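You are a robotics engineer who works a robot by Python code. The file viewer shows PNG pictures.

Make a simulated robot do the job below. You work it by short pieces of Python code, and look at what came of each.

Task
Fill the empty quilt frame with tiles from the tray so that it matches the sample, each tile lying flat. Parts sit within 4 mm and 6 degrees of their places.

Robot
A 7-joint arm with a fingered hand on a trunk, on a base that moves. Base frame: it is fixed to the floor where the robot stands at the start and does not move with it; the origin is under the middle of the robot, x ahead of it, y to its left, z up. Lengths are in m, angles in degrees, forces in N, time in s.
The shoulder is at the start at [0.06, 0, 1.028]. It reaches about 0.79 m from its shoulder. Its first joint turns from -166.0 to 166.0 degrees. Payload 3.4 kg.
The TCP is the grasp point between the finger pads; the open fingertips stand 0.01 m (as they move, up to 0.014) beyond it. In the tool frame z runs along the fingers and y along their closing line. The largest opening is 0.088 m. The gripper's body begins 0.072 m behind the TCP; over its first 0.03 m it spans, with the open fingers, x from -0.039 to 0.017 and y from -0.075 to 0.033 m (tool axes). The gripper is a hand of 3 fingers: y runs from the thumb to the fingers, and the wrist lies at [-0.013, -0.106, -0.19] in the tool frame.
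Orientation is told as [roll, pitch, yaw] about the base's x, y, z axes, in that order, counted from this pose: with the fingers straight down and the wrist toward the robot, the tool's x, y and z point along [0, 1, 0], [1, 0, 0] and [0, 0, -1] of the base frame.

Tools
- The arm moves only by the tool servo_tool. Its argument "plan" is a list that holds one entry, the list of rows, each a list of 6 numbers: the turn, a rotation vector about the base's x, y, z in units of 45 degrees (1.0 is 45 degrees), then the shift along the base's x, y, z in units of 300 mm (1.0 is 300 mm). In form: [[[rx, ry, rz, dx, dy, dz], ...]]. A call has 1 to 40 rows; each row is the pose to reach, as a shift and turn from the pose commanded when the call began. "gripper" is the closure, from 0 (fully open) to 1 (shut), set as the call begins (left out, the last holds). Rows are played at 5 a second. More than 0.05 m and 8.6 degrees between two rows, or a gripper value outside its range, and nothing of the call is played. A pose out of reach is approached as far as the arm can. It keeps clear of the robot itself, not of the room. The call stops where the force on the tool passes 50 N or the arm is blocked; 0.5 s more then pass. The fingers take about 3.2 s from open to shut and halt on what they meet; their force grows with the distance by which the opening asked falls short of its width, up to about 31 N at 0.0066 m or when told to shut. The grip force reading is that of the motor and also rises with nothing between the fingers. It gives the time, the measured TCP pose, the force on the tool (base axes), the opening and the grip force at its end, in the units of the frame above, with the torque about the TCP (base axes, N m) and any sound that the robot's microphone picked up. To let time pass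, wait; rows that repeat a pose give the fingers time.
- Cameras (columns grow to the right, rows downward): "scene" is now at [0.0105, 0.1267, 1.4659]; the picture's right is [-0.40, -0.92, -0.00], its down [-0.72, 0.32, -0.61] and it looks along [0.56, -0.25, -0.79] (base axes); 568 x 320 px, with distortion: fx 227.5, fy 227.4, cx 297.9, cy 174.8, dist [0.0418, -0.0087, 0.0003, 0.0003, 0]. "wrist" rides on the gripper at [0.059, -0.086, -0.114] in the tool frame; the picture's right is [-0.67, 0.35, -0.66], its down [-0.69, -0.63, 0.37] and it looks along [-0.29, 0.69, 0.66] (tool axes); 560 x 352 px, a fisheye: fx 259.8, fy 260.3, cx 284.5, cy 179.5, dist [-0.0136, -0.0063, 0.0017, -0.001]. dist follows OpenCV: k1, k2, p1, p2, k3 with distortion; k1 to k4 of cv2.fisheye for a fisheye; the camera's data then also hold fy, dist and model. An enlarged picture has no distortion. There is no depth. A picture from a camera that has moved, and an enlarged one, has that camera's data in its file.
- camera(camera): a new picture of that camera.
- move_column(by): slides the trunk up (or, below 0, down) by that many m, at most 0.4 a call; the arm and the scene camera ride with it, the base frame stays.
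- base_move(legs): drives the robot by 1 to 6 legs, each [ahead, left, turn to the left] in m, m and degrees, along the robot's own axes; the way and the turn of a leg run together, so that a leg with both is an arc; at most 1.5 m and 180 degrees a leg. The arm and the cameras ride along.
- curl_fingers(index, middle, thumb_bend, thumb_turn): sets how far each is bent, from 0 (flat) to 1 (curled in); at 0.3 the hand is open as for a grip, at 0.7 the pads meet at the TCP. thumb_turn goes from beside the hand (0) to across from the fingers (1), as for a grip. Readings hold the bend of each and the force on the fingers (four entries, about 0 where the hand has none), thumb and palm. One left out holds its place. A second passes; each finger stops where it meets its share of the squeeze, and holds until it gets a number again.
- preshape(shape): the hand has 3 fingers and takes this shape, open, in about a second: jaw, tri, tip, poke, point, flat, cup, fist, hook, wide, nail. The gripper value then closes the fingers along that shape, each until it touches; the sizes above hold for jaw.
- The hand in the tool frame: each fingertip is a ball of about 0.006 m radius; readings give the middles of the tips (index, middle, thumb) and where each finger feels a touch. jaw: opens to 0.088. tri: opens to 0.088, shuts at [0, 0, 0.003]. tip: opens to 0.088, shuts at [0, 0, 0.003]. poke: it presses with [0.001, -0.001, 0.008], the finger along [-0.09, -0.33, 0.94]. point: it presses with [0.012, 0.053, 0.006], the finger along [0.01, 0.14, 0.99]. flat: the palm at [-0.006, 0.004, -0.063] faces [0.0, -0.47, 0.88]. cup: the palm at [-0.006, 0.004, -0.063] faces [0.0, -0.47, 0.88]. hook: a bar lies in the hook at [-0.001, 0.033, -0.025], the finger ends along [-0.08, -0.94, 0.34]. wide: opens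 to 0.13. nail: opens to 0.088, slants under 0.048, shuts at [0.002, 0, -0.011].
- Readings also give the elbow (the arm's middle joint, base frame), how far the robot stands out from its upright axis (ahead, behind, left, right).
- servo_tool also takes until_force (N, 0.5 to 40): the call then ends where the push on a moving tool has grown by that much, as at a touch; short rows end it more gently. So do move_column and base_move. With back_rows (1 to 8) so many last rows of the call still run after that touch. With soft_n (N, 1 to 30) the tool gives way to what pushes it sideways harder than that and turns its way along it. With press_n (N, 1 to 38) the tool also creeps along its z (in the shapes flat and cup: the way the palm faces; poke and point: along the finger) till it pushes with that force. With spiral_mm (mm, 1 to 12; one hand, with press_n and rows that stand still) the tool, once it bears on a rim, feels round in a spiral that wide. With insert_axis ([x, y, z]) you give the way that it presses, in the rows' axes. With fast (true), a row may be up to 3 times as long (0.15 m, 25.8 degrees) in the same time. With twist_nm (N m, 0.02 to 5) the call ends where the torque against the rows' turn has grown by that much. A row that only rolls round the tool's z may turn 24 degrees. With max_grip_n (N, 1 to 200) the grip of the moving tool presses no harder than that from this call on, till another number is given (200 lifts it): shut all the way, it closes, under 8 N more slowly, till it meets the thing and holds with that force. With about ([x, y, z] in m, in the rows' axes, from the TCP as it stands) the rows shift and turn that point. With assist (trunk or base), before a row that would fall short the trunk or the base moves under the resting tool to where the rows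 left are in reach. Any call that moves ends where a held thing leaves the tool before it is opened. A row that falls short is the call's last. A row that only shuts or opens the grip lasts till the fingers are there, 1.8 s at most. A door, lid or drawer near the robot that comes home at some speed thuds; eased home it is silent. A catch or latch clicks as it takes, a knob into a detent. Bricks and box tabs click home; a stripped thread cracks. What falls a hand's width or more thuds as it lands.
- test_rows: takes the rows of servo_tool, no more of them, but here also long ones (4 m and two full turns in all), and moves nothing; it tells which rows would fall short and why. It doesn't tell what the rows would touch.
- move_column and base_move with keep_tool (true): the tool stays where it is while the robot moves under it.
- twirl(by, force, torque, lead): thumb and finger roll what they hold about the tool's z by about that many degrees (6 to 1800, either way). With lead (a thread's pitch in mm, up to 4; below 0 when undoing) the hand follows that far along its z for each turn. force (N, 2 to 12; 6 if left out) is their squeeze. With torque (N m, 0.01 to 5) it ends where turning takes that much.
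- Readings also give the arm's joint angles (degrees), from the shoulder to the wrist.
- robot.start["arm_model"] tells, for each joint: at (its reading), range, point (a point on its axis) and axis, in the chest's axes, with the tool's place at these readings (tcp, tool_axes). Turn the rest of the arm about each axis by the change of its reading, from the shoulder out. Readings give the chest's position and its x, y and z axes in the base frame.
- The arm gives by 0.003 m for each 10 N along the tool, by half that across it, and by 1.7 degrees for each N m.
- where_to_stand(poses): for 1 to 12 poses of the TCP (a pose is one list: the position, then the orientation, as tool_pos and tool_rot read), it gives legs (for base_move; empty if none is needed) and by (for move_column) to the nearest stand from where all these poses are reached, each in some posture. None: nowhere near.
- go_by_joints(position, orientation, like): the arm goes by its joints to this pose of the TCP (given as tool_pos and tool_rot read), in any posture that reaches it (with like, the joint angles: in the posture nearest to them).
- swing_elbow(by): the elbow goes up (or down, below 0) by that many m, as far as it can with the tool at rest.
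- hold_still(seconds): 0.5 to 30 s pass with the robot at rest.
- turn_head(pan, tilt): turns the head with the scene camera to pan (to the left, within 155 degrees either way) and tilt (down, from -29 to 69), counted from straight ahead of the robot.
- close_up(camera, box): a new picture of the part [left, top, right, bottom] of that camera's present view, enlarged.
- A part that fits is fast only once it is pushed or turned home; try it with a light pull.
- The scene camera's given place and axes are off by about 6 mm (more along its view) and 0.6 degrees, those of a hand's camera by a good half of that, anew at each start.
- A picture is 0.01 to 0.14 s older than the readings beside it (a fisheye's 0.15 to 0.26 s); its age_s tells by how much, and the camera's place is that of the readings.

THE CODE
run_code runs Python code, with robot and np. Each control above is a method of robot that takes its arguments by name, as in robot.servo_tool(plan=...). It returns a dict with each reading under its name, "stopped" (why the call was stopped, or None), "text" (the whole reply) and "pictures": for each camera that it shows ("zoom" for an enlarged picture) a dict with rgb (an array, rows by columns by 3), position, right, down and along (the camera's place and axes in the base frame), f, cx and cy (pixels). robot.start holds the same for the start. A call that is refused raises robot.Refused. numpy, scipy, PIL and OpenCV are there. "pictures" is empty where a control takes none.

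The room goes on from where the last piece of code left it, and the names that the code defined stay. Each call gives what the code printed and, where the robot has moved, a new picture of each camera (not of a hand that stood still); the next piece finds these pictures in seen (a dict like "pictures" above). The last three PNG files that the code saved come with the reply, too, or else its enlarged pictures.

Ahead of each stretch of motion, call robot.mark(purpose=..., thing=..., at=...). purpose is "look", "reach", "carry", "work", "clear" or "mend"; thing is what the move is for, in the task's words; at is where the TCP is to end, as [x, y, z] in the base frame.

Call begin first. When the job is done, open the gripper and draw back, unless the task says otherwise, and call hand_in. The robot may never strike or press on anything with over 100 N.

Request:
begin()

```text
The code runs in /workdir/runs/start0.
time: 0.0
tool_pos: [0.3014, -0.2511, 1.0209]
tool_rot: [0.0, 0.1, 0.0]
ft_force: [0.2, -0.2, 0.1]
ft_torque: [-0.02, -0.03, -0.03]
gripper_width: 0.0875
grasp_force: 0.0
shape: jaw
bend: [0.3, 0.3, 0.3, 0.97]
finger forces: [0.0, 0.1, 0.0, 0.1, 0.1, 0.0]
fingertips: [[0.005, 0.0488, 0.0022], [-0.0093, 0.0496, 0.0038], [0.0003, -0.0497, 0.0007]]
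joint angles: [14.4, -12.3, -43.8, 119.6, 28.9, 52.5, -73.4]
elbow: [0.0232, -0.015, 1.2841]
trunk travel left (down, up): [-0.501, 0.089]
robot x, y, heading: [-0.0011, 0.0027, -0.1]
stands out: [0.365, 0.245, 0.239, 0.312]
chest position: [-0.0006, -0.0001, 1.028]
chest axes: [[1.0, 0.0, 0.0008], [0.0, 1.0, -0.0002], [-0.0008, 0.0002, 1.0]]
head pan, tilt: [-23.8, 52.4]
at 0 s; pictures: scene, wrist
```

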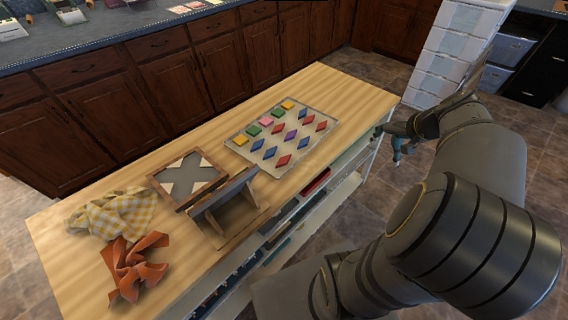

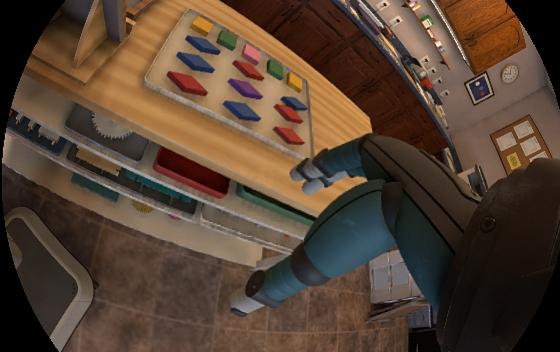

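```python
print(robot.start.keys())
print({k:v for k,v in robot.start['pictures']['scene'].items() if k!='rgb'})
a=robot.close_up(camera='scene',box=[135,130,285,260])
b=robot.close_up(camera='scene',box=[215,85,345,185])
print(a['text'])
print({k:(v if k!='rgb' else v.shape) for k,v in a['pictures']['zoom'].items()})
print(robot.start['arm_model'])
```

```text
dict_keys(['stopped', 'text', 'time', 'tool_pos', 'tool_rot', 'ft_force', 'ft_torque', 'gripper_width', 'grasp_force', 'shape', 'bend', 'finger forces', 'fingertips', 'joint angles', 'elbow', 'trunk travel left (down, up)', 'robot x, y, heading', 'stands out', 'chest position', 'chest axes', 'head pan, tilt', 'pictures', 'arm_model'])
{'position': array([0.0105, 0.1267, 1.4659]), 'right': array([-4.028e-01, -9.153e-01, -1.000e-04]), 'down': array([-0.7243,  0.3189, -0.6113]), 'along': array([ 0.5596, -0.2462, -0.7914]), 'f': 227.5, 'cx': 297.9, 'cy': 174.8, 'fy': 227.4, 'dist': array([ 0.0418, -0.0087,  0.0003,  0.0003,  0.    ]), 'model': 'radial', 'age_s': 0.047}
2.47 times; it has an f, cx and cy of its own
{'position': array([0.0105, 0.1267, 1.4659]), 'right': array([-4.028e-01, -9.153e-01, -1.000e-04]), 'down': array([-0.7243,  0.3189, -0.6113]), 'along': array([ 0.5596, -0.2462, -0.7914]), 'f': 560.9, 'cx': 497.0, 'cy': 110.1, 'age_s': 0.047, 'rgb': (319, 568, 3)}
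{'at': [14.36, -12.3, -43.78, 119.64, 28.92, 52.53, -73.41], 'range': [[-164.0, 164.0], [-84.0, 118.0], [-147.0, 147.0], [2.0, 147.0], [-164.0, 164.0], [-115.0, 115.0], [-172.0, 172.0]], 'point': [[0.0607, -0.0002, -0.1532], [0.0608, -0.0002, 0.0003], [0.0447, 0.0039, 0.0766], [0.0248, -0.0154, 0.26], [0.0817, -0.1038, 0.2569], [0.1971, -0.2645, 0.183], [0.2392, -0.2645, 0.127]], 'axis': [[-0.0008, 0.0002, -1.0], [0.248, 0.9688, 0.0], [-0.2057, 0.0527, 0.9772], [0.8341, 0.5317, 0.1469], [0.5466, -0.7607, -0.35], [0.766, 0.2854, 0.576], [0.601, 0.0, -0.7992]], 'slides': [False, False, False, False, False, False, False], 'tcp': [0.3028, -0.2518, -0.0069], 'tool_axes': [[0.0002, 1.0, 0.0001], [1.0, -0.0002, -0.001], [-0.001, 0.0001, -1.0]]}
at 0 s; pictures: 002_zoom.png, 003_zoom.png
```

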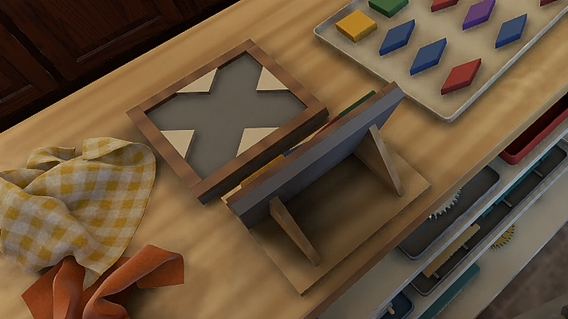

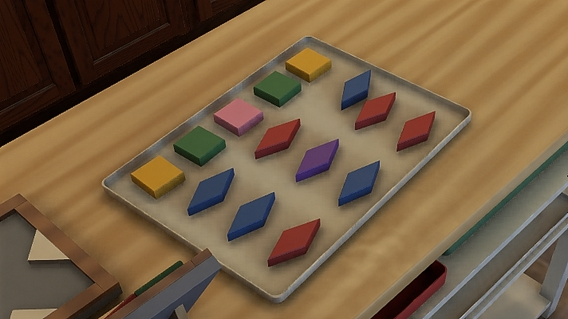

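```python
from PIL import Image
import cv2
def save(p,name,s=1):
    im=Image.fromarray(p['rgb'] if isinstance(p,dict) else p)
    if s!=1: im=im.resize((int(im.width*s),int(im.height*s)),Image.BICUBIC)
    im.save(name)
def zoom(cam,box):
    return robot.close_up(camera=cam,box=box)['pictures']['zoom']
z1=zoom('scene',[140,140,240,215])
z2=zoom('scene',[175,155,275,255])
z3=zoom('wrist',[130,0,330,170])
for z in (z1,z2,z3): print({k:(v if k!='rgb' else v.shape) for k,v in z.items()})
save(z1,'a.png',2);save(z2,'b.png',2);save(z3,'c.png',2)
print({k:v for k,v in robot.start['pictures']['wrist'].items() if k!='rgb'})
```

```text
{'position': array([0.0105, 0.1267, 1.4659]), 'right': array([-4.028e-01, -9.153e-01, -1.000e-04]), 'down': array([-0.7243,  0.3189, -0.6113]), 'along': array([ 0.5596, -0.2462, -0.7914]), 'f': 970.9, 'cx': 738.2, 'cy': 148.0, 'age_s': 0.047, 'rgb': (319, 568, 3)}
{'position': array([0.0105, 0.1267, 1.4659]), 'right': array([-4.028e-01, -9.153e-01, -1.000e-04]), 'down': array([-0.7243,  0.3189, -0.6113]), 'along': array([ 0.5596, -0.2462, -0.7914]), 'f': 729.4, 'cx': 515.2, 'cy': 63.3, 'age_s': 0.047, 'rgb': (319, 568, 3)}
{'position': array([ 0.2143, -0.1923,  1.1344]), 'right': array([ 0.3476, -0.6696,  0.6563]), 'down': array([-0.6289, -0.6857, -0.3665]), 'along': array([ 0.6956, -0.2854, -0.6595]), 'f': 517.5, 'cx': 448.6, 'cy': 549.5, 'age_s': 0.176, 'rgb': (560, 560, 3)}
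{'position': array([ 0.2143, -0.1923,  1.1344]), 'right': array([ 0.3476, -0.6696,  0.6563]), 'down': array([-0.6289, -0.6857, -0.3665]), 'along': array([ 0.6956, -0.2854, -0.6595]), 'f': 259.8, 'cx': 284.5, 'cy': 179.5, 'fy': 260.3, 'dist': array([-0.0136, -0.0063,  0.0017, -0.001 ]), 'model': 'fisheye', 'age_s': 0.176}
at 0 s; pictures: a.png, b.png, c.png
```

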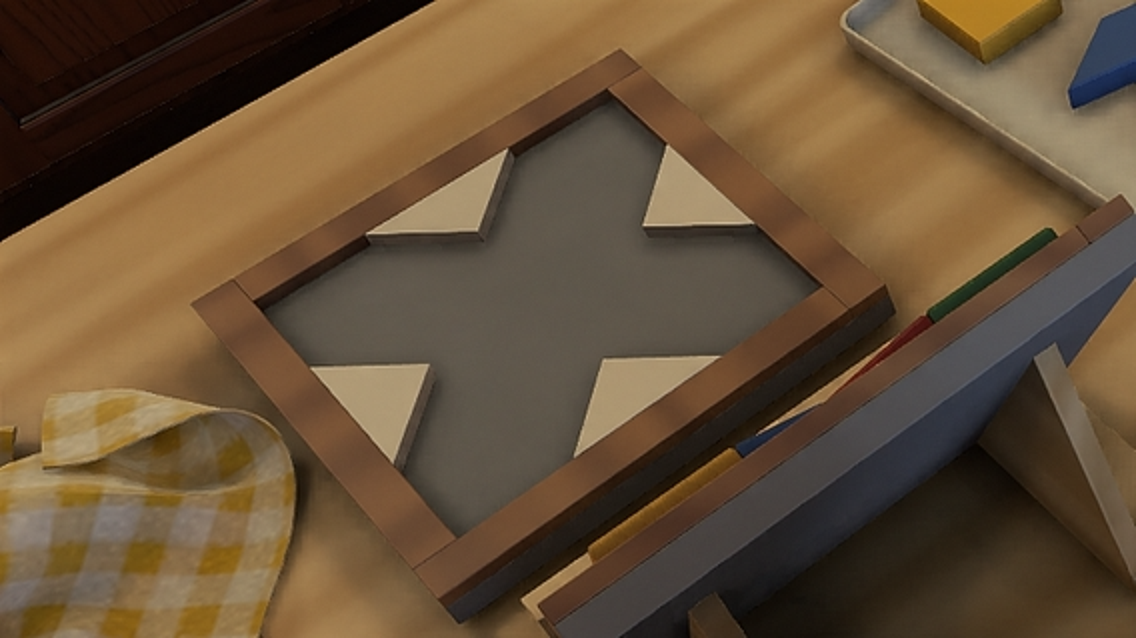

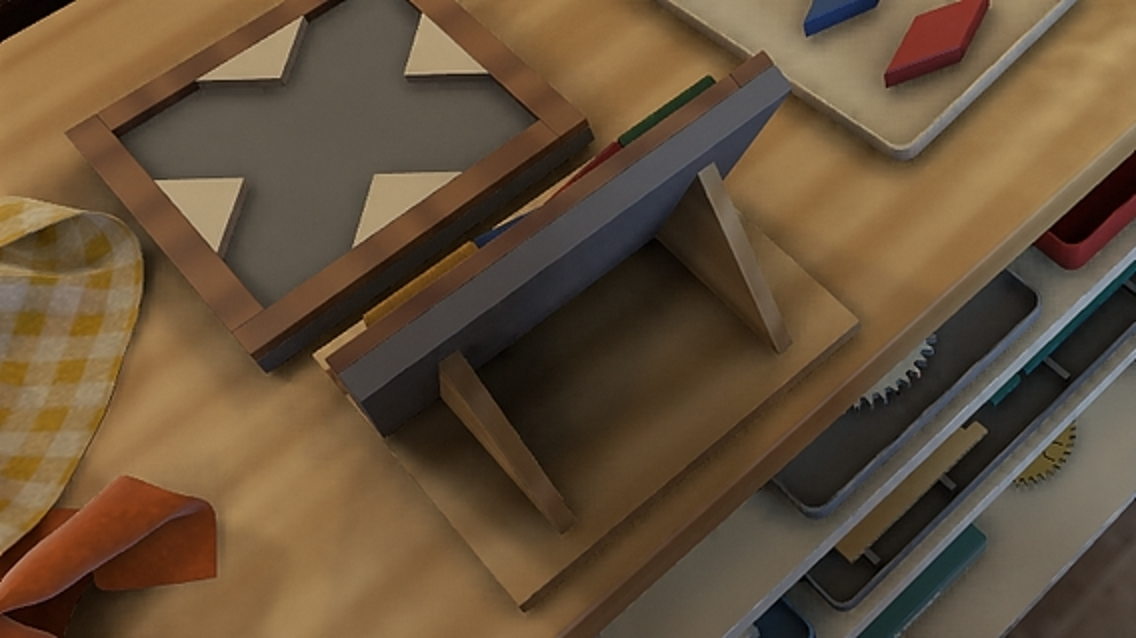

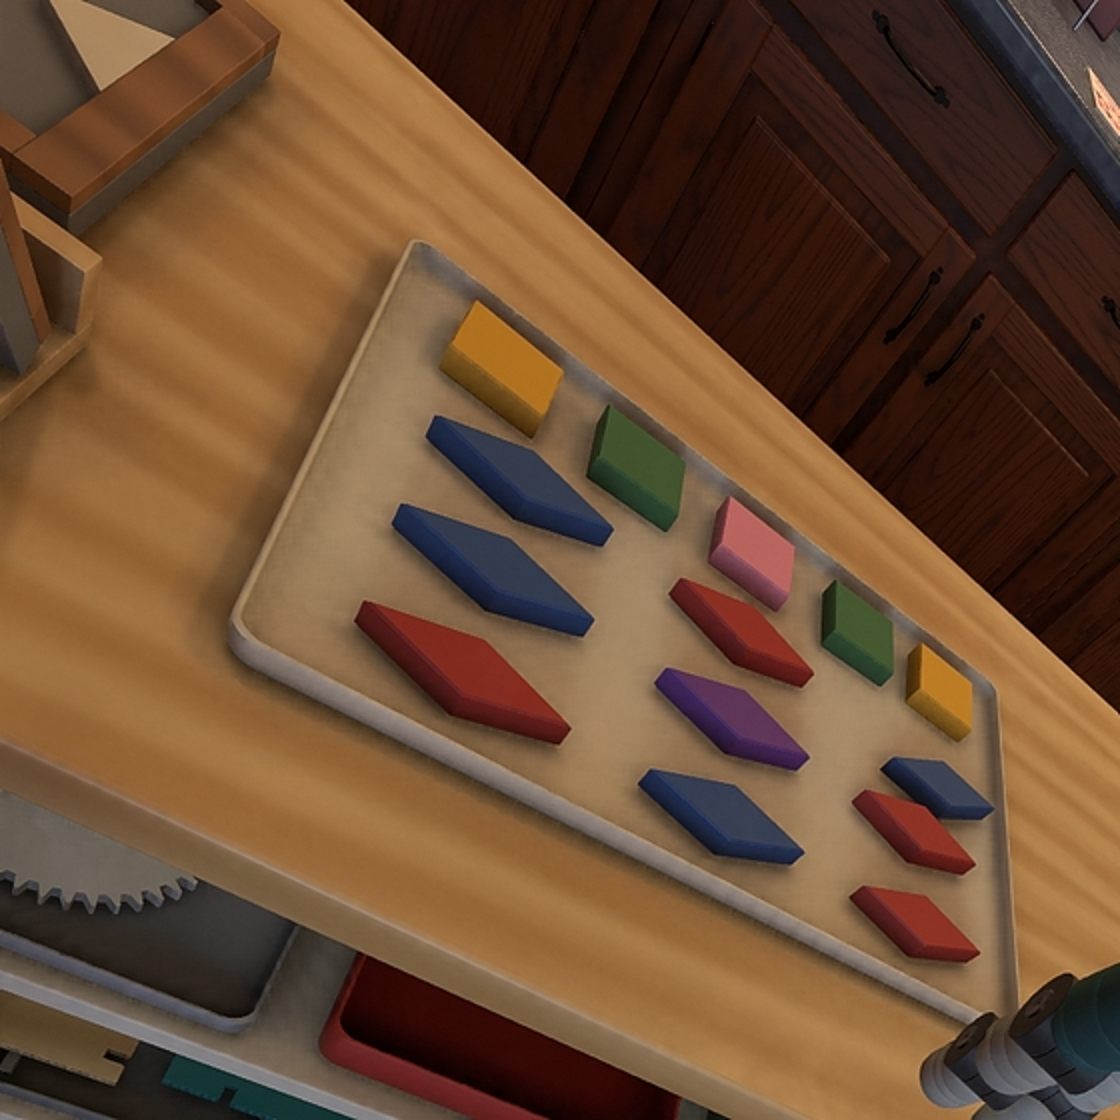

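```python
t1=zoom('scene',[220,122,290,162])
t2=zoom('scene',[255,92,335,137])
t3=zoom('scene',[245,128,325,178])
for z in (t1,t2,t3): print({k:(v if k!='rgb' else v.shape) for k,v in z.items() if k in('f','cx','cy','rgb')})
save(t1,'a.png',2);save(t2,'b.png',2);save(t3,'c.png',2)
```

```text
{'f': 1818.8, 'cx': 625.3, 'cy': 421.0, 'rgb': (319, 568, 3)}
{'f': 1618.7, 'cx': 304.6, 'cy': 586.6, 'rgb': (319, 568, 3)}
{'f': 1453.8, 'cx': 366.0, 'cy': 298.7, 'rgb': (319, 568, 3)}
at 0 s; pictures: a.png, b.png, c.png
```

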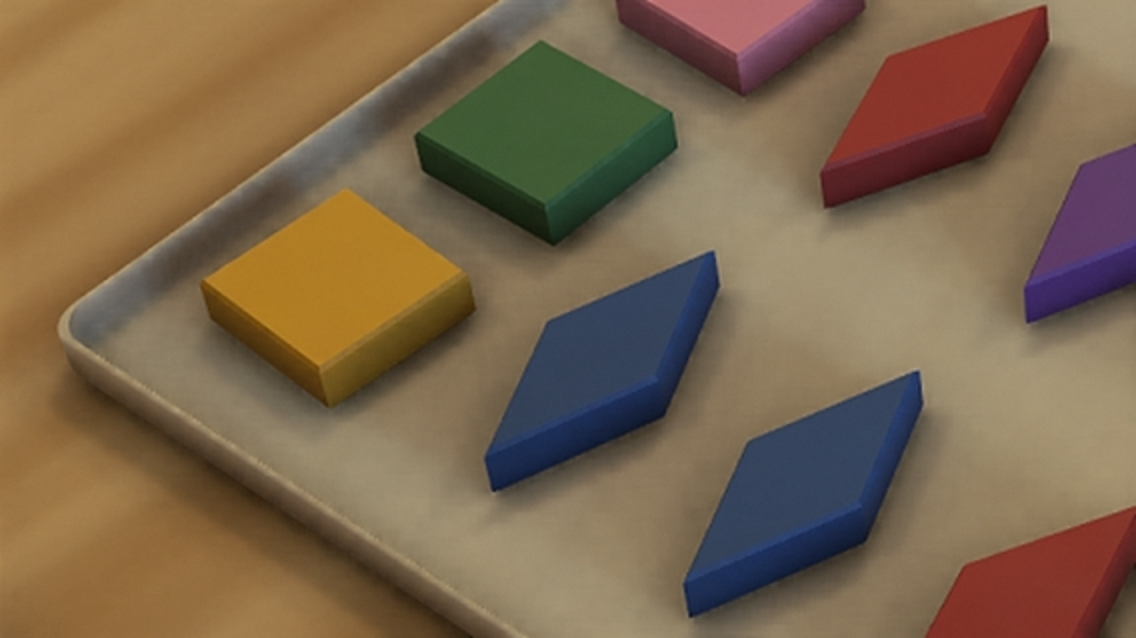

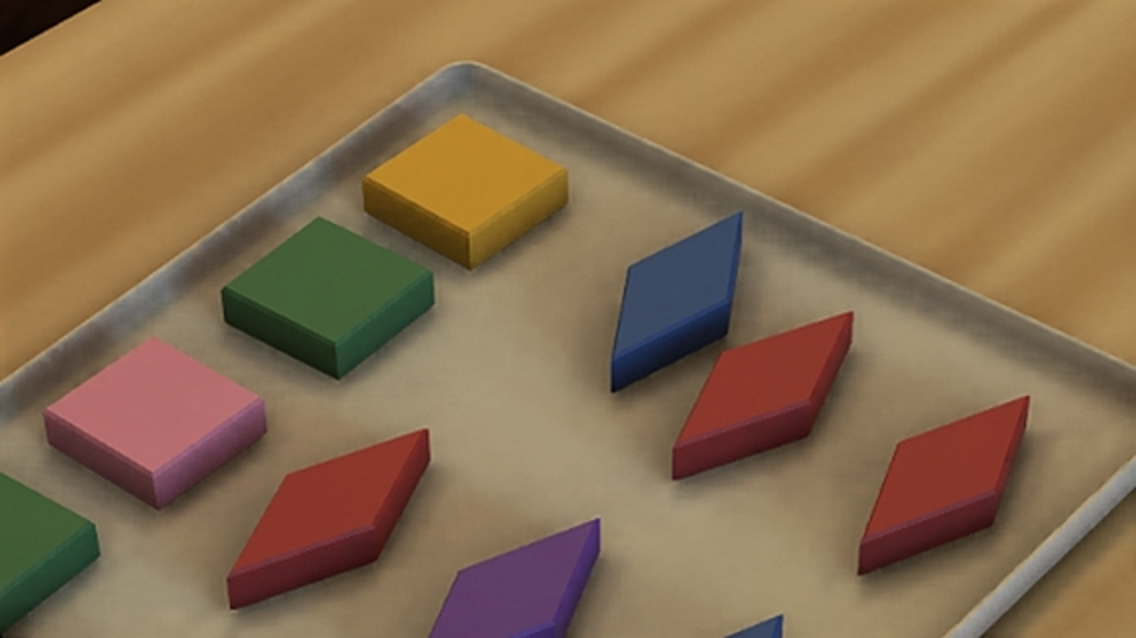

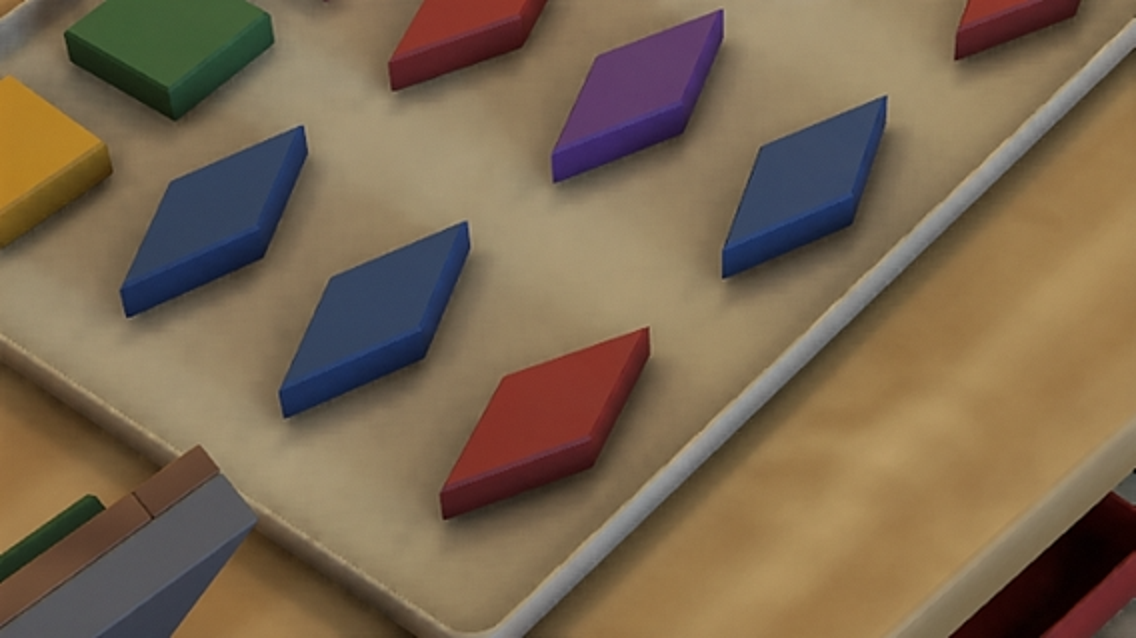

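```python
np.set_printoptions(precision=4,suppress=True,linewidth=160)
def ray(p,u,v,s=1):
    if s!=1: u=(u+0.5)/s-0.5; v=(v+0.5)/s-0.5
    fy=p.get('fy',p['f'])
    if 'dist' in p:
        K=np.array([[p['f'],0,p['cx']],[0,fy,p['cy']],[0,0,1.]])
        pt=np.array([[[u,v]]],float)
        if p['model']=='fisheye': x,y=cv2.fisheye.undistortPoints(pt,K,np.array(p['dist'],float))[0,0]
        else: x,y=cv2.undistortPoints(pt,K,np.array(p['dist'],float))[0,0]
    else: x=(u-p['cx'])/p['f']; y=(v-p['cy'])/fy
    d=np.array(p['right'])*x+np.array(p['down'])*y+np.array(p['along'])
    return np.array(p['position'],float),d/np.linalg.norm(d)
def onz(p,u,v,z,s=1):
    o,d=ray(p,u,v,s); return o+d*(z-o[2])/d[2]
def tri(*rs):
    A=np.zeros((3,3));b=np.zeros(3)
    for o,d in rs:
        M=np.eye(3)-np.outer(d,d);A+=M;b+=M@o
    x=np.linalg.solve(A,b)
    return x,[round(float(np.linalg.norm(np.cross(x-o,d))),4) for o,d in rs]
pairs={'blue1 left top':((t1,485,458),(z3,437,416)),
'blue1 right top':((t1,714,251),(z3,613,528)),
'blue2 left top':((t1,684,582),(z3,402,504)),
'blue2 right top':((t1,919,371),(z3,594,619)),
'red left top':((t3,440,492),(z3,364,601)),
'red left bot':((t3,444,519),(z3,355,620)),
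'red right top':((t3,648,327),(z3,571,728)),
'red right bot':((t3,650,353),(z3,561,744)),
'red far right top':((t2,1029,396),(z3,980,954)),
'frame near right top':((z1,886,286),(z3,70,197)),
'frame far right top':((z1,621,48),(z3,280,33)),
'frame near right bot':((z1,895,311),(z3,75,234)),
}
for k,(a,b) in pairs.items(): print(k,*tri(ray(*a,2),ray(*b,2)))
```

```text
blue1 left top [0.6974 0.0435 0.7748] [0.0009, 0.0009]
blue1 right top [ 0.7464 -0.0361  0.7755] [0.0006, 0.0006]
blue2 left top [0.6334 0.01   0.7754] [0.0001, 0.0001]
blue2 right top [ 0.6806 -0.0714  0.775 ] [0.0003, 0.0003]
red left top [ 0.5723 -0.0219  0.7758] [0.0002, 0.0002]
red left bot [ 0.5717 -0.022   0.7639] [0.0001, 0.0001]
red right top [ 0.6119 -0.108   0.7743] [0.0001, 0.0001]
red right bot [ 0.6122 -0.1085  0.7618] [0.0002, 0.0002]
red far right top [ 0.7488 -0.3516  0.768 ] [0.0004, 0.0004]
frame near right top [0.6071 0.1531 0.7818] [0.0008, 0.0008]
frame far right top [0.8094 0.2384 0.7806] [0.001, 0.001]
frame near right bot [0.6091 0.153  0.7648] [0.0032, 0.0032]
at 0 s; pictures: none, as the robot has not moved
```

```python
S0=robot.start['pictures']['scene']
for n,(u,v) in {'fo far right':(621,48),'fo far left':(191,303),'fo near left':(445,603),'fo near right':(886,286),
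  'fi far right':(608,89),'fi far left':(253,301),'fi near left':(456,539),'fi near right':(823,287)}.items():
    print(n,onz(z1,u,v,0.781,2))
for n,(u,v) in {'far':(479,232),'left':(430,364),'near':(604,358),'right':(644,226)}.items(): print('tri tip',n,onz(z1,u,v,0.781,2))
for n,(u,v) in {'tbl far left':(26,218),'tbl far right':(317,61),'tbl near right':(402,97),'tbl near':(150,319)}.items(): print(n,onz(S0,u,v,0.76))
for n,(u,v) in {'base nl':(523,603),'base nr':(858,322),'lip left':(313,355)}.items(): print(n,onz(z2,u,v,0.768,2))
for z in (0.94,0.96,0.98,1.0):
    print(z,onz(z2,331,358,z,2),onz(z2,762,51,z,2),np.linalg.norm(onz(z2,331,358,z,2)-onz(z2,762,51,z,2)))
def proj(p,X):
    X=np.atleast_2d(np.array(X,float))-np.array(p['position'])
    c=np.stack([X@np.array(p['right']),X@np.array(p['down']),X@np.array(p['along'])],1)
    fy=p.get('fy',p['f'])
    x=c[:,0]/c[:,2];y=c[:,1]/c[:,2]
    if 'dist' in p:
        d=p['dist']
        if p['model']=='fisheye':
            r=np.hypot(c[:,0],c[:,1]);th=np.arctan2(r,c[:,2]);td=th*(1+d[0]*th**2+d[1]*th**4+d[2]*th**6+d[3]*th**8)
            x=c[:,0]/np.maximum(r,1e-9)*td;y=c[:,1]/np.maximum(r,1e-9)*td
        else:
            r2=x*x+y*y;k=1+d[0]*r2+d[1]*r2**2
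            x,y=x*k+2*d[2]*x*y+d[3]*(r2+2*x*x),y*k+d[2]*(r2+2*y*y)+2*d[3]*x*y
            x=np.where((r2>4)|(c[:,2]<0),1e3,x)
    else: x=np.where(c[:,2]<0,1e3,x)
    return np.stack([x*p['f']+p['cx'],y*fy+p['cy']],1)
def topview(p,z,xr,yr,res):
    xs=np.arange(xr[1],xr[0],-res);ys=np.arange(yr[1],yr[0],-res)
    Y,X=np.meshgrid(ys,xs)
    uv=proj(p,np.stack([X.ravel(),Y.ravel(),np.full(X.size,z)],1)).astype(np.float32)
    return cv2.remap(p['rgb'],uv[:,0].reshape(X.shape),uv[:,1].reshape(X.shape),cv2.INTER_CUBIC)
save(topview(S0,0.76,(0,1.4),(-0.8,1.0),0.002),'a.png')
save(topview(S0,0.0,(-0.5,3.5),(-2.5,2.5),0.005),'b.png')
save(S0,'c.png',2)
```

```text
fo far right [0.8075 0.2385 0.781 ]
fo far left [0.7218 0.4383 0.781 ]
fo near left [0.5191 0.3508 0.781 ]
fo near right [0.6068 0.1533 0.781 ]
fi far right [0.7814 0.2487 0.781 ]
fi far left [0.7119 0.4131 0.781 ]
fi near left [0.548  0.3436 0.781 ]
fi near right [0.6176 0.1792 0.781 ]
tri tip far [0.7128 0.3164 0.781 ]
tri tip left [0.644  0.3445 0.781 ]
tri tip near [0.6168 0.2748 0.781 ]
tri tip right [0.6861 0.2468 0.781 ]
tbl far left [0.7069 0.8024 0.76  ]
tbl far right [ 1.2899 -0.5675  0.76  ]
tbl near right [ 0.7618 -0.7998  0.76  ]
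tbl near [0.2326 0.4469 0.76  ]
base nl [0.337 0.251 0.768]
base nr [0.4186 0.0507 0.768 ]
lip left [0.5178 0.3266 0.768 ]
0.94 [0.3884 0.2708 0.94  ] [0.4756 0.0615 0.94  ] 0.22672681671990128
0.96 [0.374  0.2654 0.96  ] [0.4579 0.064  0.96  ] 0.21810438596424803
0.98 [0.3597 0.2599 0.98  ] [0.4402 0.0665 0.98  ] 0.20948195520859483
1.0 [0.3453 0.2544 1.    ] [0.4225 0.069  1.    ] 0.20085952445294164
at 0 s; pictures: a.png, b.png, c.png
```

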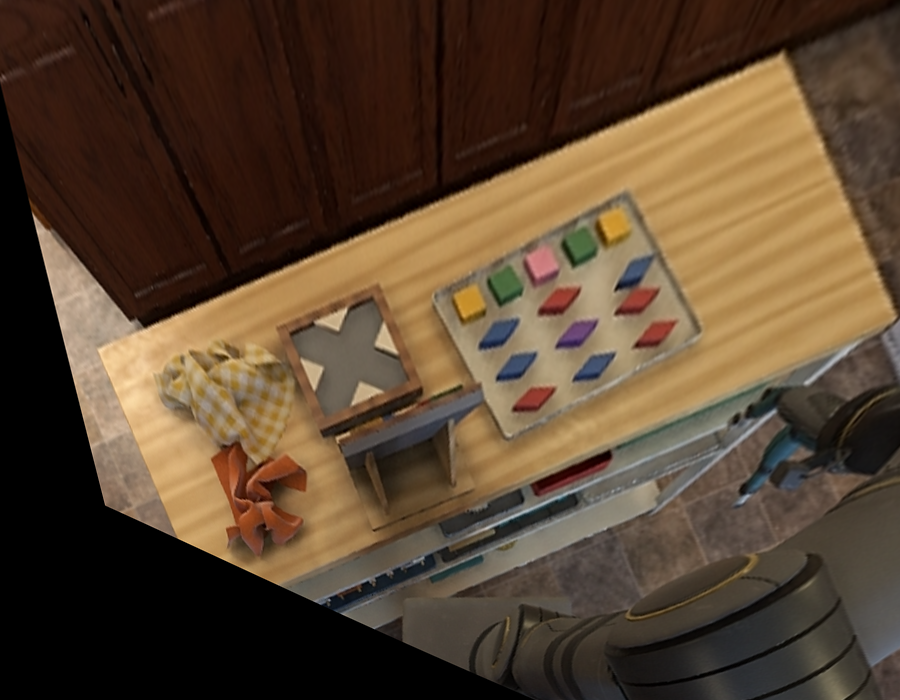

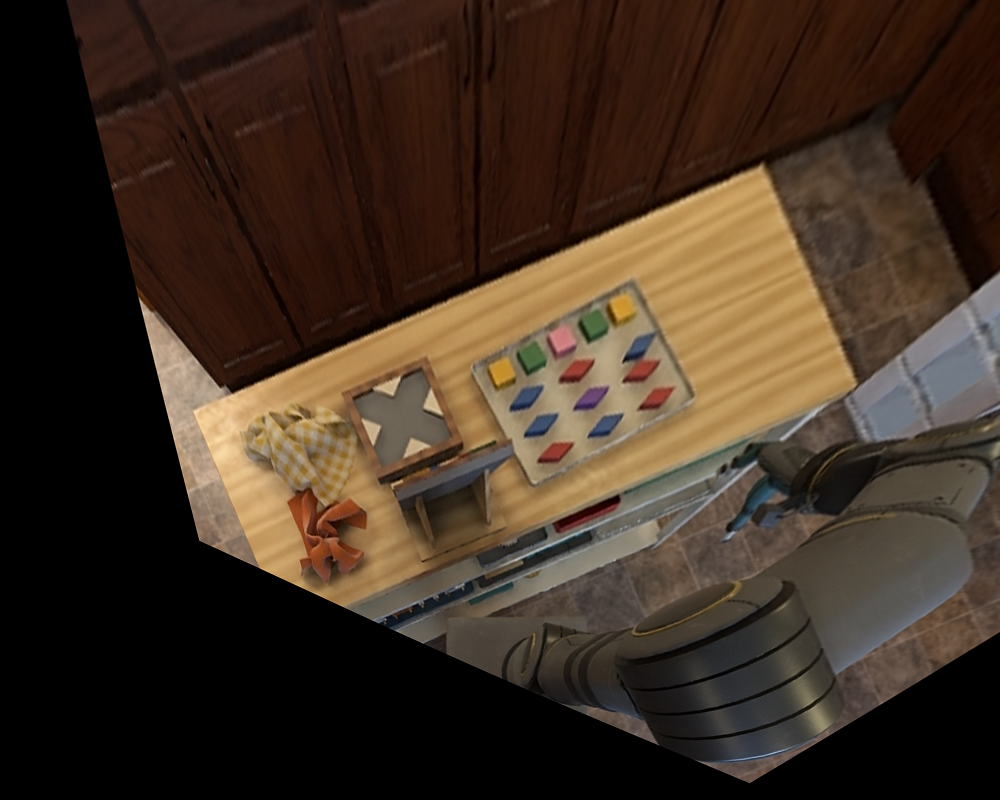

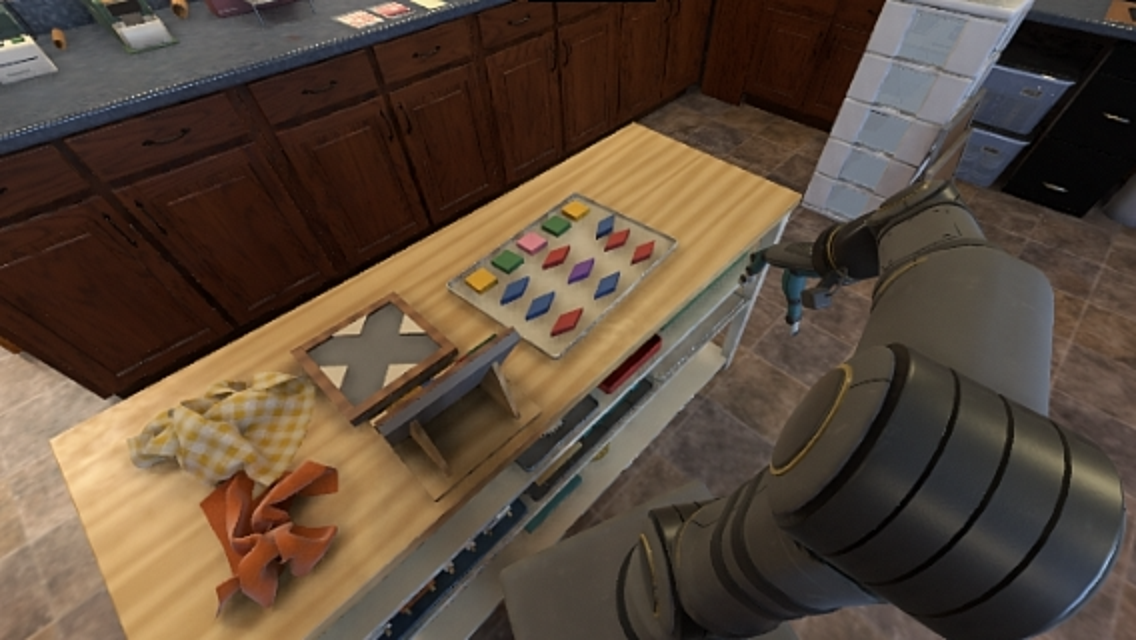

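```python
robot.mark(purpose='look',thing='way round the table to the sample',at=robot.start['tool_pos'])
r=robot.turn_head(pan=72,tilt=48)
print(r['text'])
S1=r['pictures']['scene'] if 'scene' in r['pictures'] else robot.camera(camera='scene')['pictures']['scene']
save(S1,'a.png',2)
save(topview(S1,0.0,(-1.5,2.5),(-1,3.5),0.005),'b.png')
```

```text
time: 2.1
tool_pos: [0.3015, -0.2513, 1.0208]
tool_rot: [0.0, 0.0, 0.0]
ft_force: [0.2, -0.4, -0.1]
ft_torque: [0.01, 0.03, 0.01]
gripper_width: 0.0875
grasp_force: 0.1
shape: jaw
bend: [0.3, 0.3, 0.3, 0.97]
finger forces: [0.0, 0.1, 0.1, 0.1, 0.0, 0.1]
fingertips: [[0.005, 0.0488, 0.0022], [-0.0093, 0.0496, 0.0038], [0.0003, -0.0497, 0.0007]]
joint angles: [14.3, -12.3, -43.8, 119.6, 29.0, 52.5, -73.5]
elbow: [0.0232, -0.015, 1.2841]
trunk travel left (down, up): [-0.501, 0.089]
robot x, y, heading: [-0.0011, 0.0027, -0.1]
stands out: [0.365, 0.245, 0.27, 0.312]
chest position: [-0.0006, -0.0001, 1.028]
chest axes: [[1.0, 0.0, 0.0008], [0.0, 1.0, -0.0002], [-0.0008, 0.0002, 1.0]]
head pan, tilt: [72.0, 47.9]
at 2 s; pictures: scene, wrist, a.png, b.png
```

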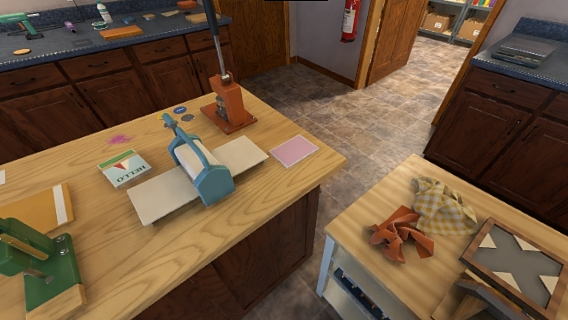

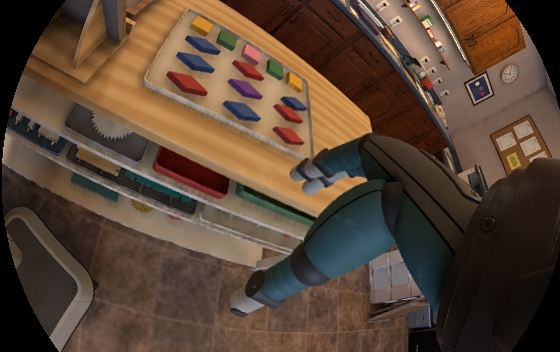

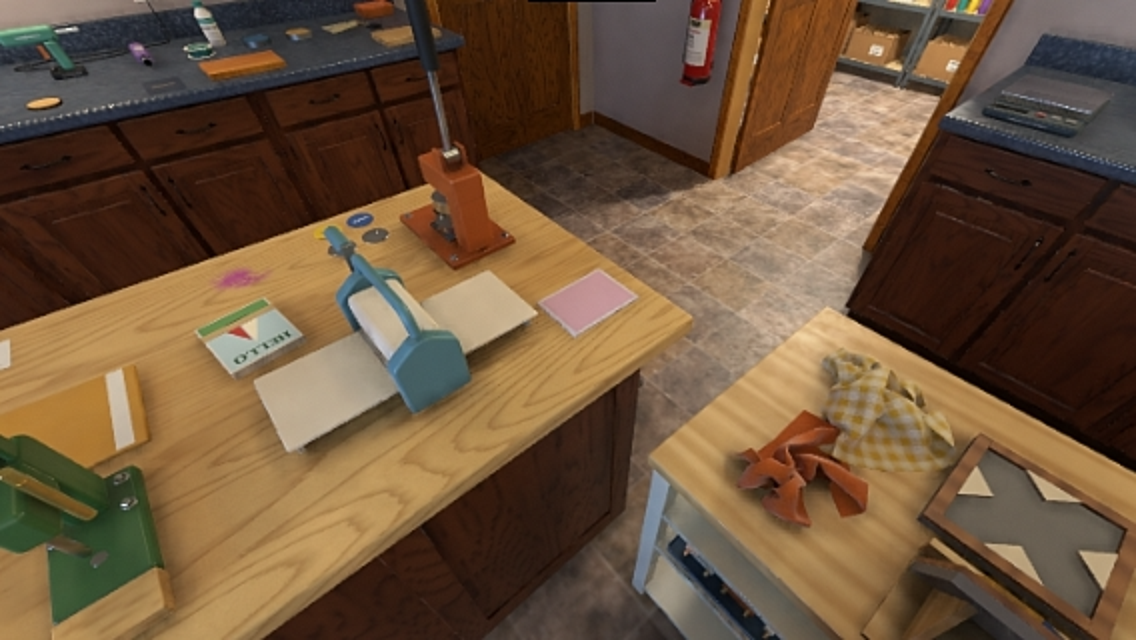

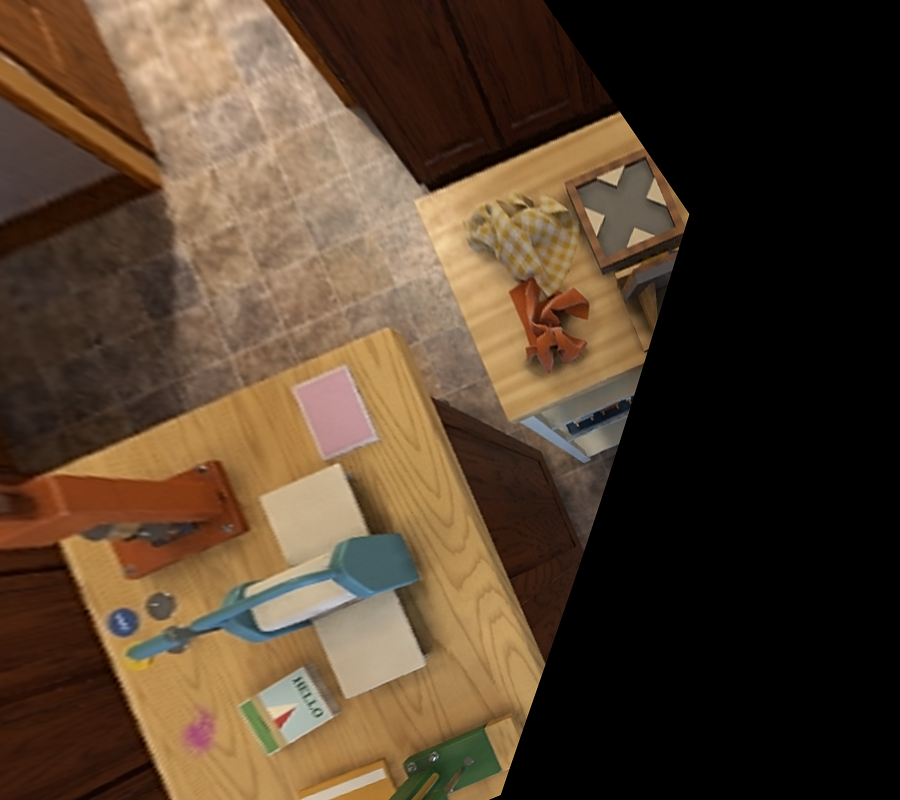

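```python
robot.mark(purpose='look',thing='way round the table to the sample',at=robot.start['tool_pos'])
r=robot.turn_head(pan=-62,tilt=42)
S2=robot.camera(camera='scene')['pictures']['scene']
save(S2,'a.png',2)
save(topview(S2,0.0,(-1.5,3),(-3.5,1),0.005),'b.png')
W0=robot.start['pictures']['wrist']
print(tri(ray(S0,251,285),ray(W0,25,207)),tri(ray(S0,350,240),ray(W0,95,288)))
print(S2['position'])
```

```text
(array([0.2728, 0.1816, 0.2968]), [0.0695, 0.0695]) (array([ 0.2224, -0.1885,  0.6478]), [0.0119, 0.0119])
[-0.0199  0.0805  1.4811]
at 5 s; pictures: scene, wrist, a.png, b.png
```

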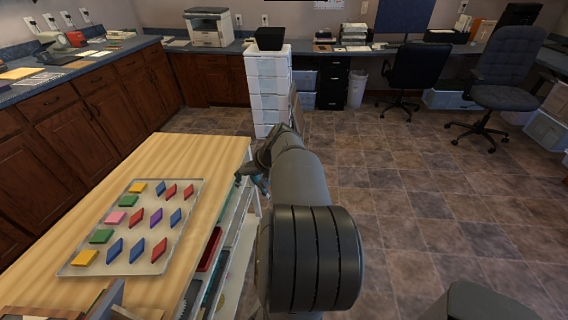

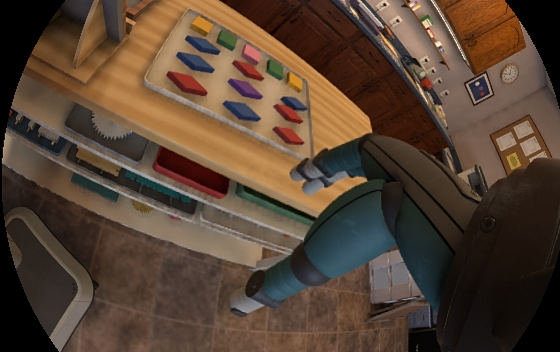

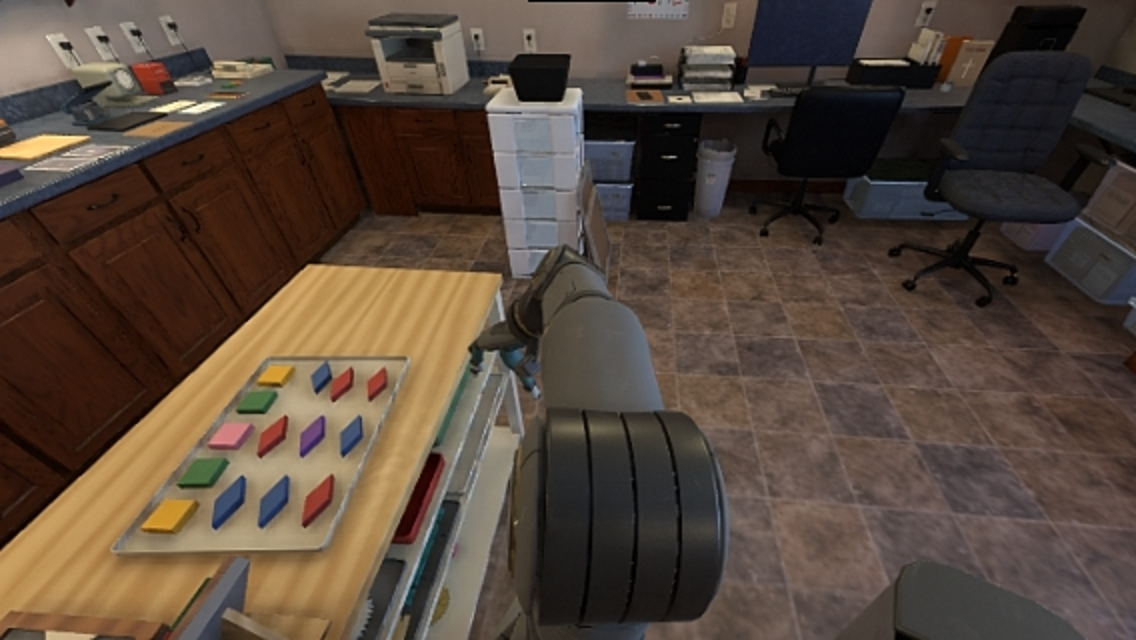

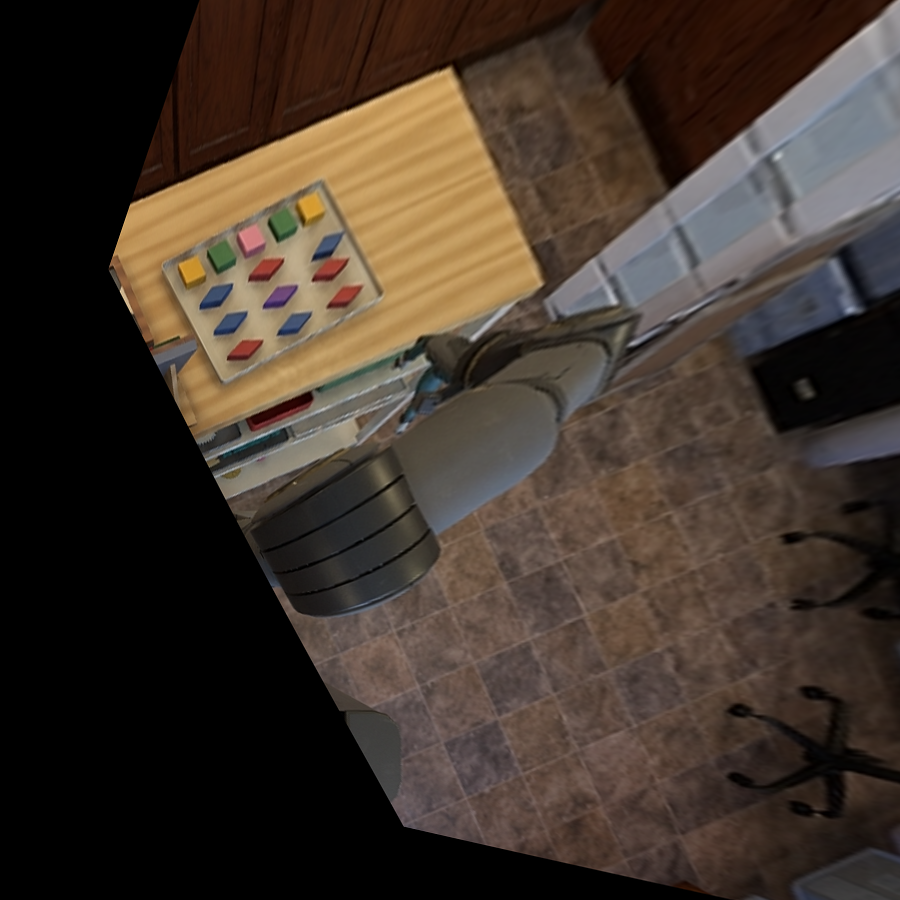

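```python
th=np.radians(23.1); N_=np.array([np.cos(th),np.sin(th),0]); T_=np.array([np.sin(th),-np.cos(th),0])
def nt(p): return np.array([p@N_,p@T_,p[2]])
for n,(u,v,z) in {'tbl far right':(308,265,.76),'tbl near right':(502,275,.76),'tbl far':(0,549,.76),'tbl near':(340,639,.76),'tower bl':(513,278,0),'card':(607,275,0),'cab corner':(370,212,0),'cab':(310,262,0),'leg':(521,434,0)}.items(): print(n,nt(onz(S2,u,v,z,2)))
print('counter edge',[nt(onz(S2,u,v,0.9,2)) for u,v in [(0,208),(327,71)]])
print('counter edge',[nt(onz(S1,u,v,0.9,2)) for u,v in [(943,118),(1135,170)]], nt(onz(S1,848,308,0.1,2)),nt(onz(S1,850,315,0.0,2)))
for z in (0.2,0.25,0.3,0.35): print(z,onz(W0,95,288,z),onz(W0,25,207,z),onz(W0,52,345,z),onz(S0,251,285,z),onz(S0,350,240,z),onz(S2,915,562,z,2))
from scipy.spatial.transform import Rotation as Rot
AM=robot.start['arm_model']
def fk(q,full=False):
    R=np.eye(3);p=np.zeros(3);pts=[];axs=[]
    for i in range(7):
        a=np.array(AM['axis'][i]);a=a/np.linalg.norm(a);c=np.array(AM['point'][i])
        pts.append(R@c+p);axs.append(R@a)
        Ri=Rot.from_rotvec(a*np.radians(q[i]-AM['at'][i])).as_matrix()
        p=p+R@(c-Ri@c);R=R@Ri
    P=R@np.array(AM['tcp'])+p;M=R@np.array(AM['tool_axes']).T
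    return (P,M,np.array(pts),np.array(axs)) if full else (P,M)
print(*fk([0]*7,True),sep='\n')
tiles0={'Y1':(482,279),'G1':(508,260),'P':(531,242),'G2':(556,225),'Y2':(575,209),'B1':(514,289),'B2':(540,304),'R1':(567,320),'R2':(556,255),'V':(581,268),'B3':(607,285),'B4':(605,226),'R3':(616,238),'R4':(643,251)}
for k,(u,v) in tiles0.items(): print(k,nt(onz(S0,u,v,0.775,2)))
print(nt(np.array([0.6647,0.296,0.78])))
```

```text
tbl far right [0.9595 1.0221 0.76  ]
tbl near right [0.3821 1.0215 0.76  ]
tbl far [0.9639 0.1819 0.76  ]
tbl near [0.3817 0.0988 0.76  ]
tower bl [0.6985 2.1581 0.    ]
card [0.1473 2.238  0.    ]
cab corner [1.9141 2.9191 0.    ]
cab [1.9637 2.2198 0.    ]
leg [0.4139 1.0325 0.    ]
counter edge [array([1.7555, 1.0108, 0.9   ]), array([1.7824, 2.7868, 0.9   ])]
counter edge [array([ 1.7955, -0.6453,  0.9   ]), array([ 1.801 , -0.1984,  0.9   ])] [ 1.8683 -0.6284  0.1   ] [ 1.9626 -0.6268  0.    ]
0.2 [ 0.2115 -0.1987  0.2   ] [0.223  0.1678 0.2   ] [-0.0656 -0.1806  0.2   ] [0.3544 0.2357 0.2   ] [ 0.3532 -0.3501  0.2   ] [-0.5243 -0.8229  0.2   ]
0.25 [ 0.2117 -0.1983  0.25  ] [0.2226 0.1486 0.25  ] [-0.0506 -0.1812  0.25  ] [0.3408 0.2314 0.25  ] [ 0.3397 -0.3312  0.25  ] [-0.5046 -0.7876  0.25  ]
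0.3 [ 0.2118 -0.198   0.3   ] [0.2221 0.1293 0.3   ] [-0.0356 -0.1818  0.3   ] [0.3273 0.2271 0.3   ] [ 0.3261 -0.3124  0.3   ] [-0.4849 -0.7524  0.3   ]
0.35 [ 0.212  -0.1976  0.35  ] [0.2216 0.11   0.35  ] [-0.0207 -0.1824  0.35  ] [0.3137 0.2228 0.35  ] [ 0.3126 -0.2936  0.35  ] [-0.4652 -0.7171  0.35  ]
[0.0909 0.0124 0.7866]
[[-0.     -0.7982  0.6025]
 [ 1.     -0.0001 -0.0001]
 [ 0.0001  0.6025  0.7982]]
[[ 0.0607 -0.0002 -0.1532]
 [ 0.0608 -0.0002  0.0003]
 [ 0.0608 -0.0002  0.0784]
 [ 0.0952 -0.0002  0.2607]
 [ 0.061  -0.0002  0.3601]
 [ 0.0611 -0.0003  0.5713]
 [ 0.0611 -0.0003  0.6414]]
[[-0.0008  0.0002 -1.    ]
 [-0.      1.      0.0002]
 [ 0.0007 -0.0002  1.    ]
 [ 0.0001  1.      0.0002]
 [ 0.0007 -0.0001  1.    ]
 [ 0.      1.      0.0001]
 [ 0.0008 -0.0001  1.    ]]
Y1 [0.7394 0.2496 0.775 ]
G1 [0.7458 0.3283 0.775 ]
P [0.7549 0.4059 0.775 ]
G2 [0.7582 0.4901 0.775 ]
Y2 [0.7698 0.5672 0.775 ]
B1 [0.6656 0.2771 0.775 ]
B2 [0.5927 0.2853 0.775 ]
R1 [0.5202 0.2926 0.775 ]
R2 [0.6793 0.4143 0.775 ]
V [0.6073 0.4223 0.775 ]
B3 [0.5289 0.4221 0.775 ]
B4 [0.6689 0.5686 0.775 ]
R3 [0.6194 0.5531 0.775 ]
R4 [0.5431 0.5607 0.775 ]
[ 0.7275 -0.0115  0.78  ]
at 5 s; pictures: none, as the robot has not moved
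```

```python
def W(n,t,z=0): return N_*n+T_*t+np.array([0,0,z])
def leg(a,b):
    # a,b: (x,y,heading deg) -> body twist
    h=np.radians(a[2]);d=np.array([b[0]-a[0],b[1]-a[1]])
    d=np.array([[np.cos(h),np.sin(h)],[-np.sin(h),np.cos(h)]])@d
    w=np.radians((b[2]-a[2]+180)%360-180)
    if abs(w)>1e-6:
        V=np.array([[np.sin(w),-(1-np.cos(w))],[1-np.cos(w),np.sin(w)]])/w
        d=np.linalg.solve(V,d)
    return [float(d[0]),float(d[1]),float(np.degrees(w))]
def pose(n,t,h): p=W(n,t); return (p[0],p[1],h)
wp=[(0,0,0),pose(-0.04,0.95,23.1),pose(0.66,1.65,113.1),pose(0.66+0.7*np.sin(np.radians(50)),0.95+0.7*np.cos(np.radians(50)),163.1)]
legs=[leg(a,b) for a,b in zip(wp,wp[1:])];print(legs)
def tcp_at(ps,rel=(0.3015,-0.2513,1.0208)):
    return (Rot.from_euler('z',ps[2],degrees=True).apply(rel)+[ps[0],ps[1],0]).tolist()
robot.mark(purpose='reach',thing='front of the quilt frame, tray and sample',at=tcp_at(wp[-1]))
r=robot.base_move(legs=legs);print(r['text'])
S3=robot.camera(camera='scene')['pictures']['scene']
save(S3,'a.png',2);print(wp[-1],S3['position'])
```

```text
[[0.15204954874453683, -0.9451601276195623, 23.099999999999994], [2.7127701491361356e-16, -1.0995574287564276, 90.0], [-2.4094312563938345e-16, -0.6108652381980155, 50.0]]
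time: 18.1
tool_pos: [1.4614, -0.4946, 1.0196]
tool_rot: [0.0, -0.1, 161.9]
ft_force: [-0.8, 0.2, 0.0]
ft_torque: [0.01, 0.04, 0.0]
gripper_width: 0.0875
grasp_force: 0.1
shape: jaw
bend: [0.3, 0.3, 0.3, 0.97]
finger forces: [0.1, 0.0, 0.0, 0.1, 0.1, 0.0]
fingertips: [[0.005, 0.0488, 0.0022], [-0.0093, 0.0496, 0.0038], [0.0003, -0.0497, 0.0007]]
joint angles: [14.3, -12.2, -43.8, 119.6, 29.0, 52.5, -73.5]
elbow: [1.6511, -0.8084, 1.2884]
trunk travel left (down, up): [-0.501, 0.089]
robot x, y, heading: [1.6703, -0.8286, 161.8]
stands out: [0.365, 0.268, 0.279, 0.312]
chest position: [1.6697, -0.8296, 1.0272]
chest axes: [[-0.9503, 0.3113, 0.0008], [-0.3113, -0.9503, -0.0005], [0.0006, -0.0007, 1.0]]
head pan, tilt: [-62.0, 41.9]
cut short: leg 2
(np.float64(1.6495719578460557), np.float64(-0.8183794610160768), 163.1) [ 1.6632 -0.9114  1.481 ]
at 18 s; pictures: scene, wrist, a.png
```

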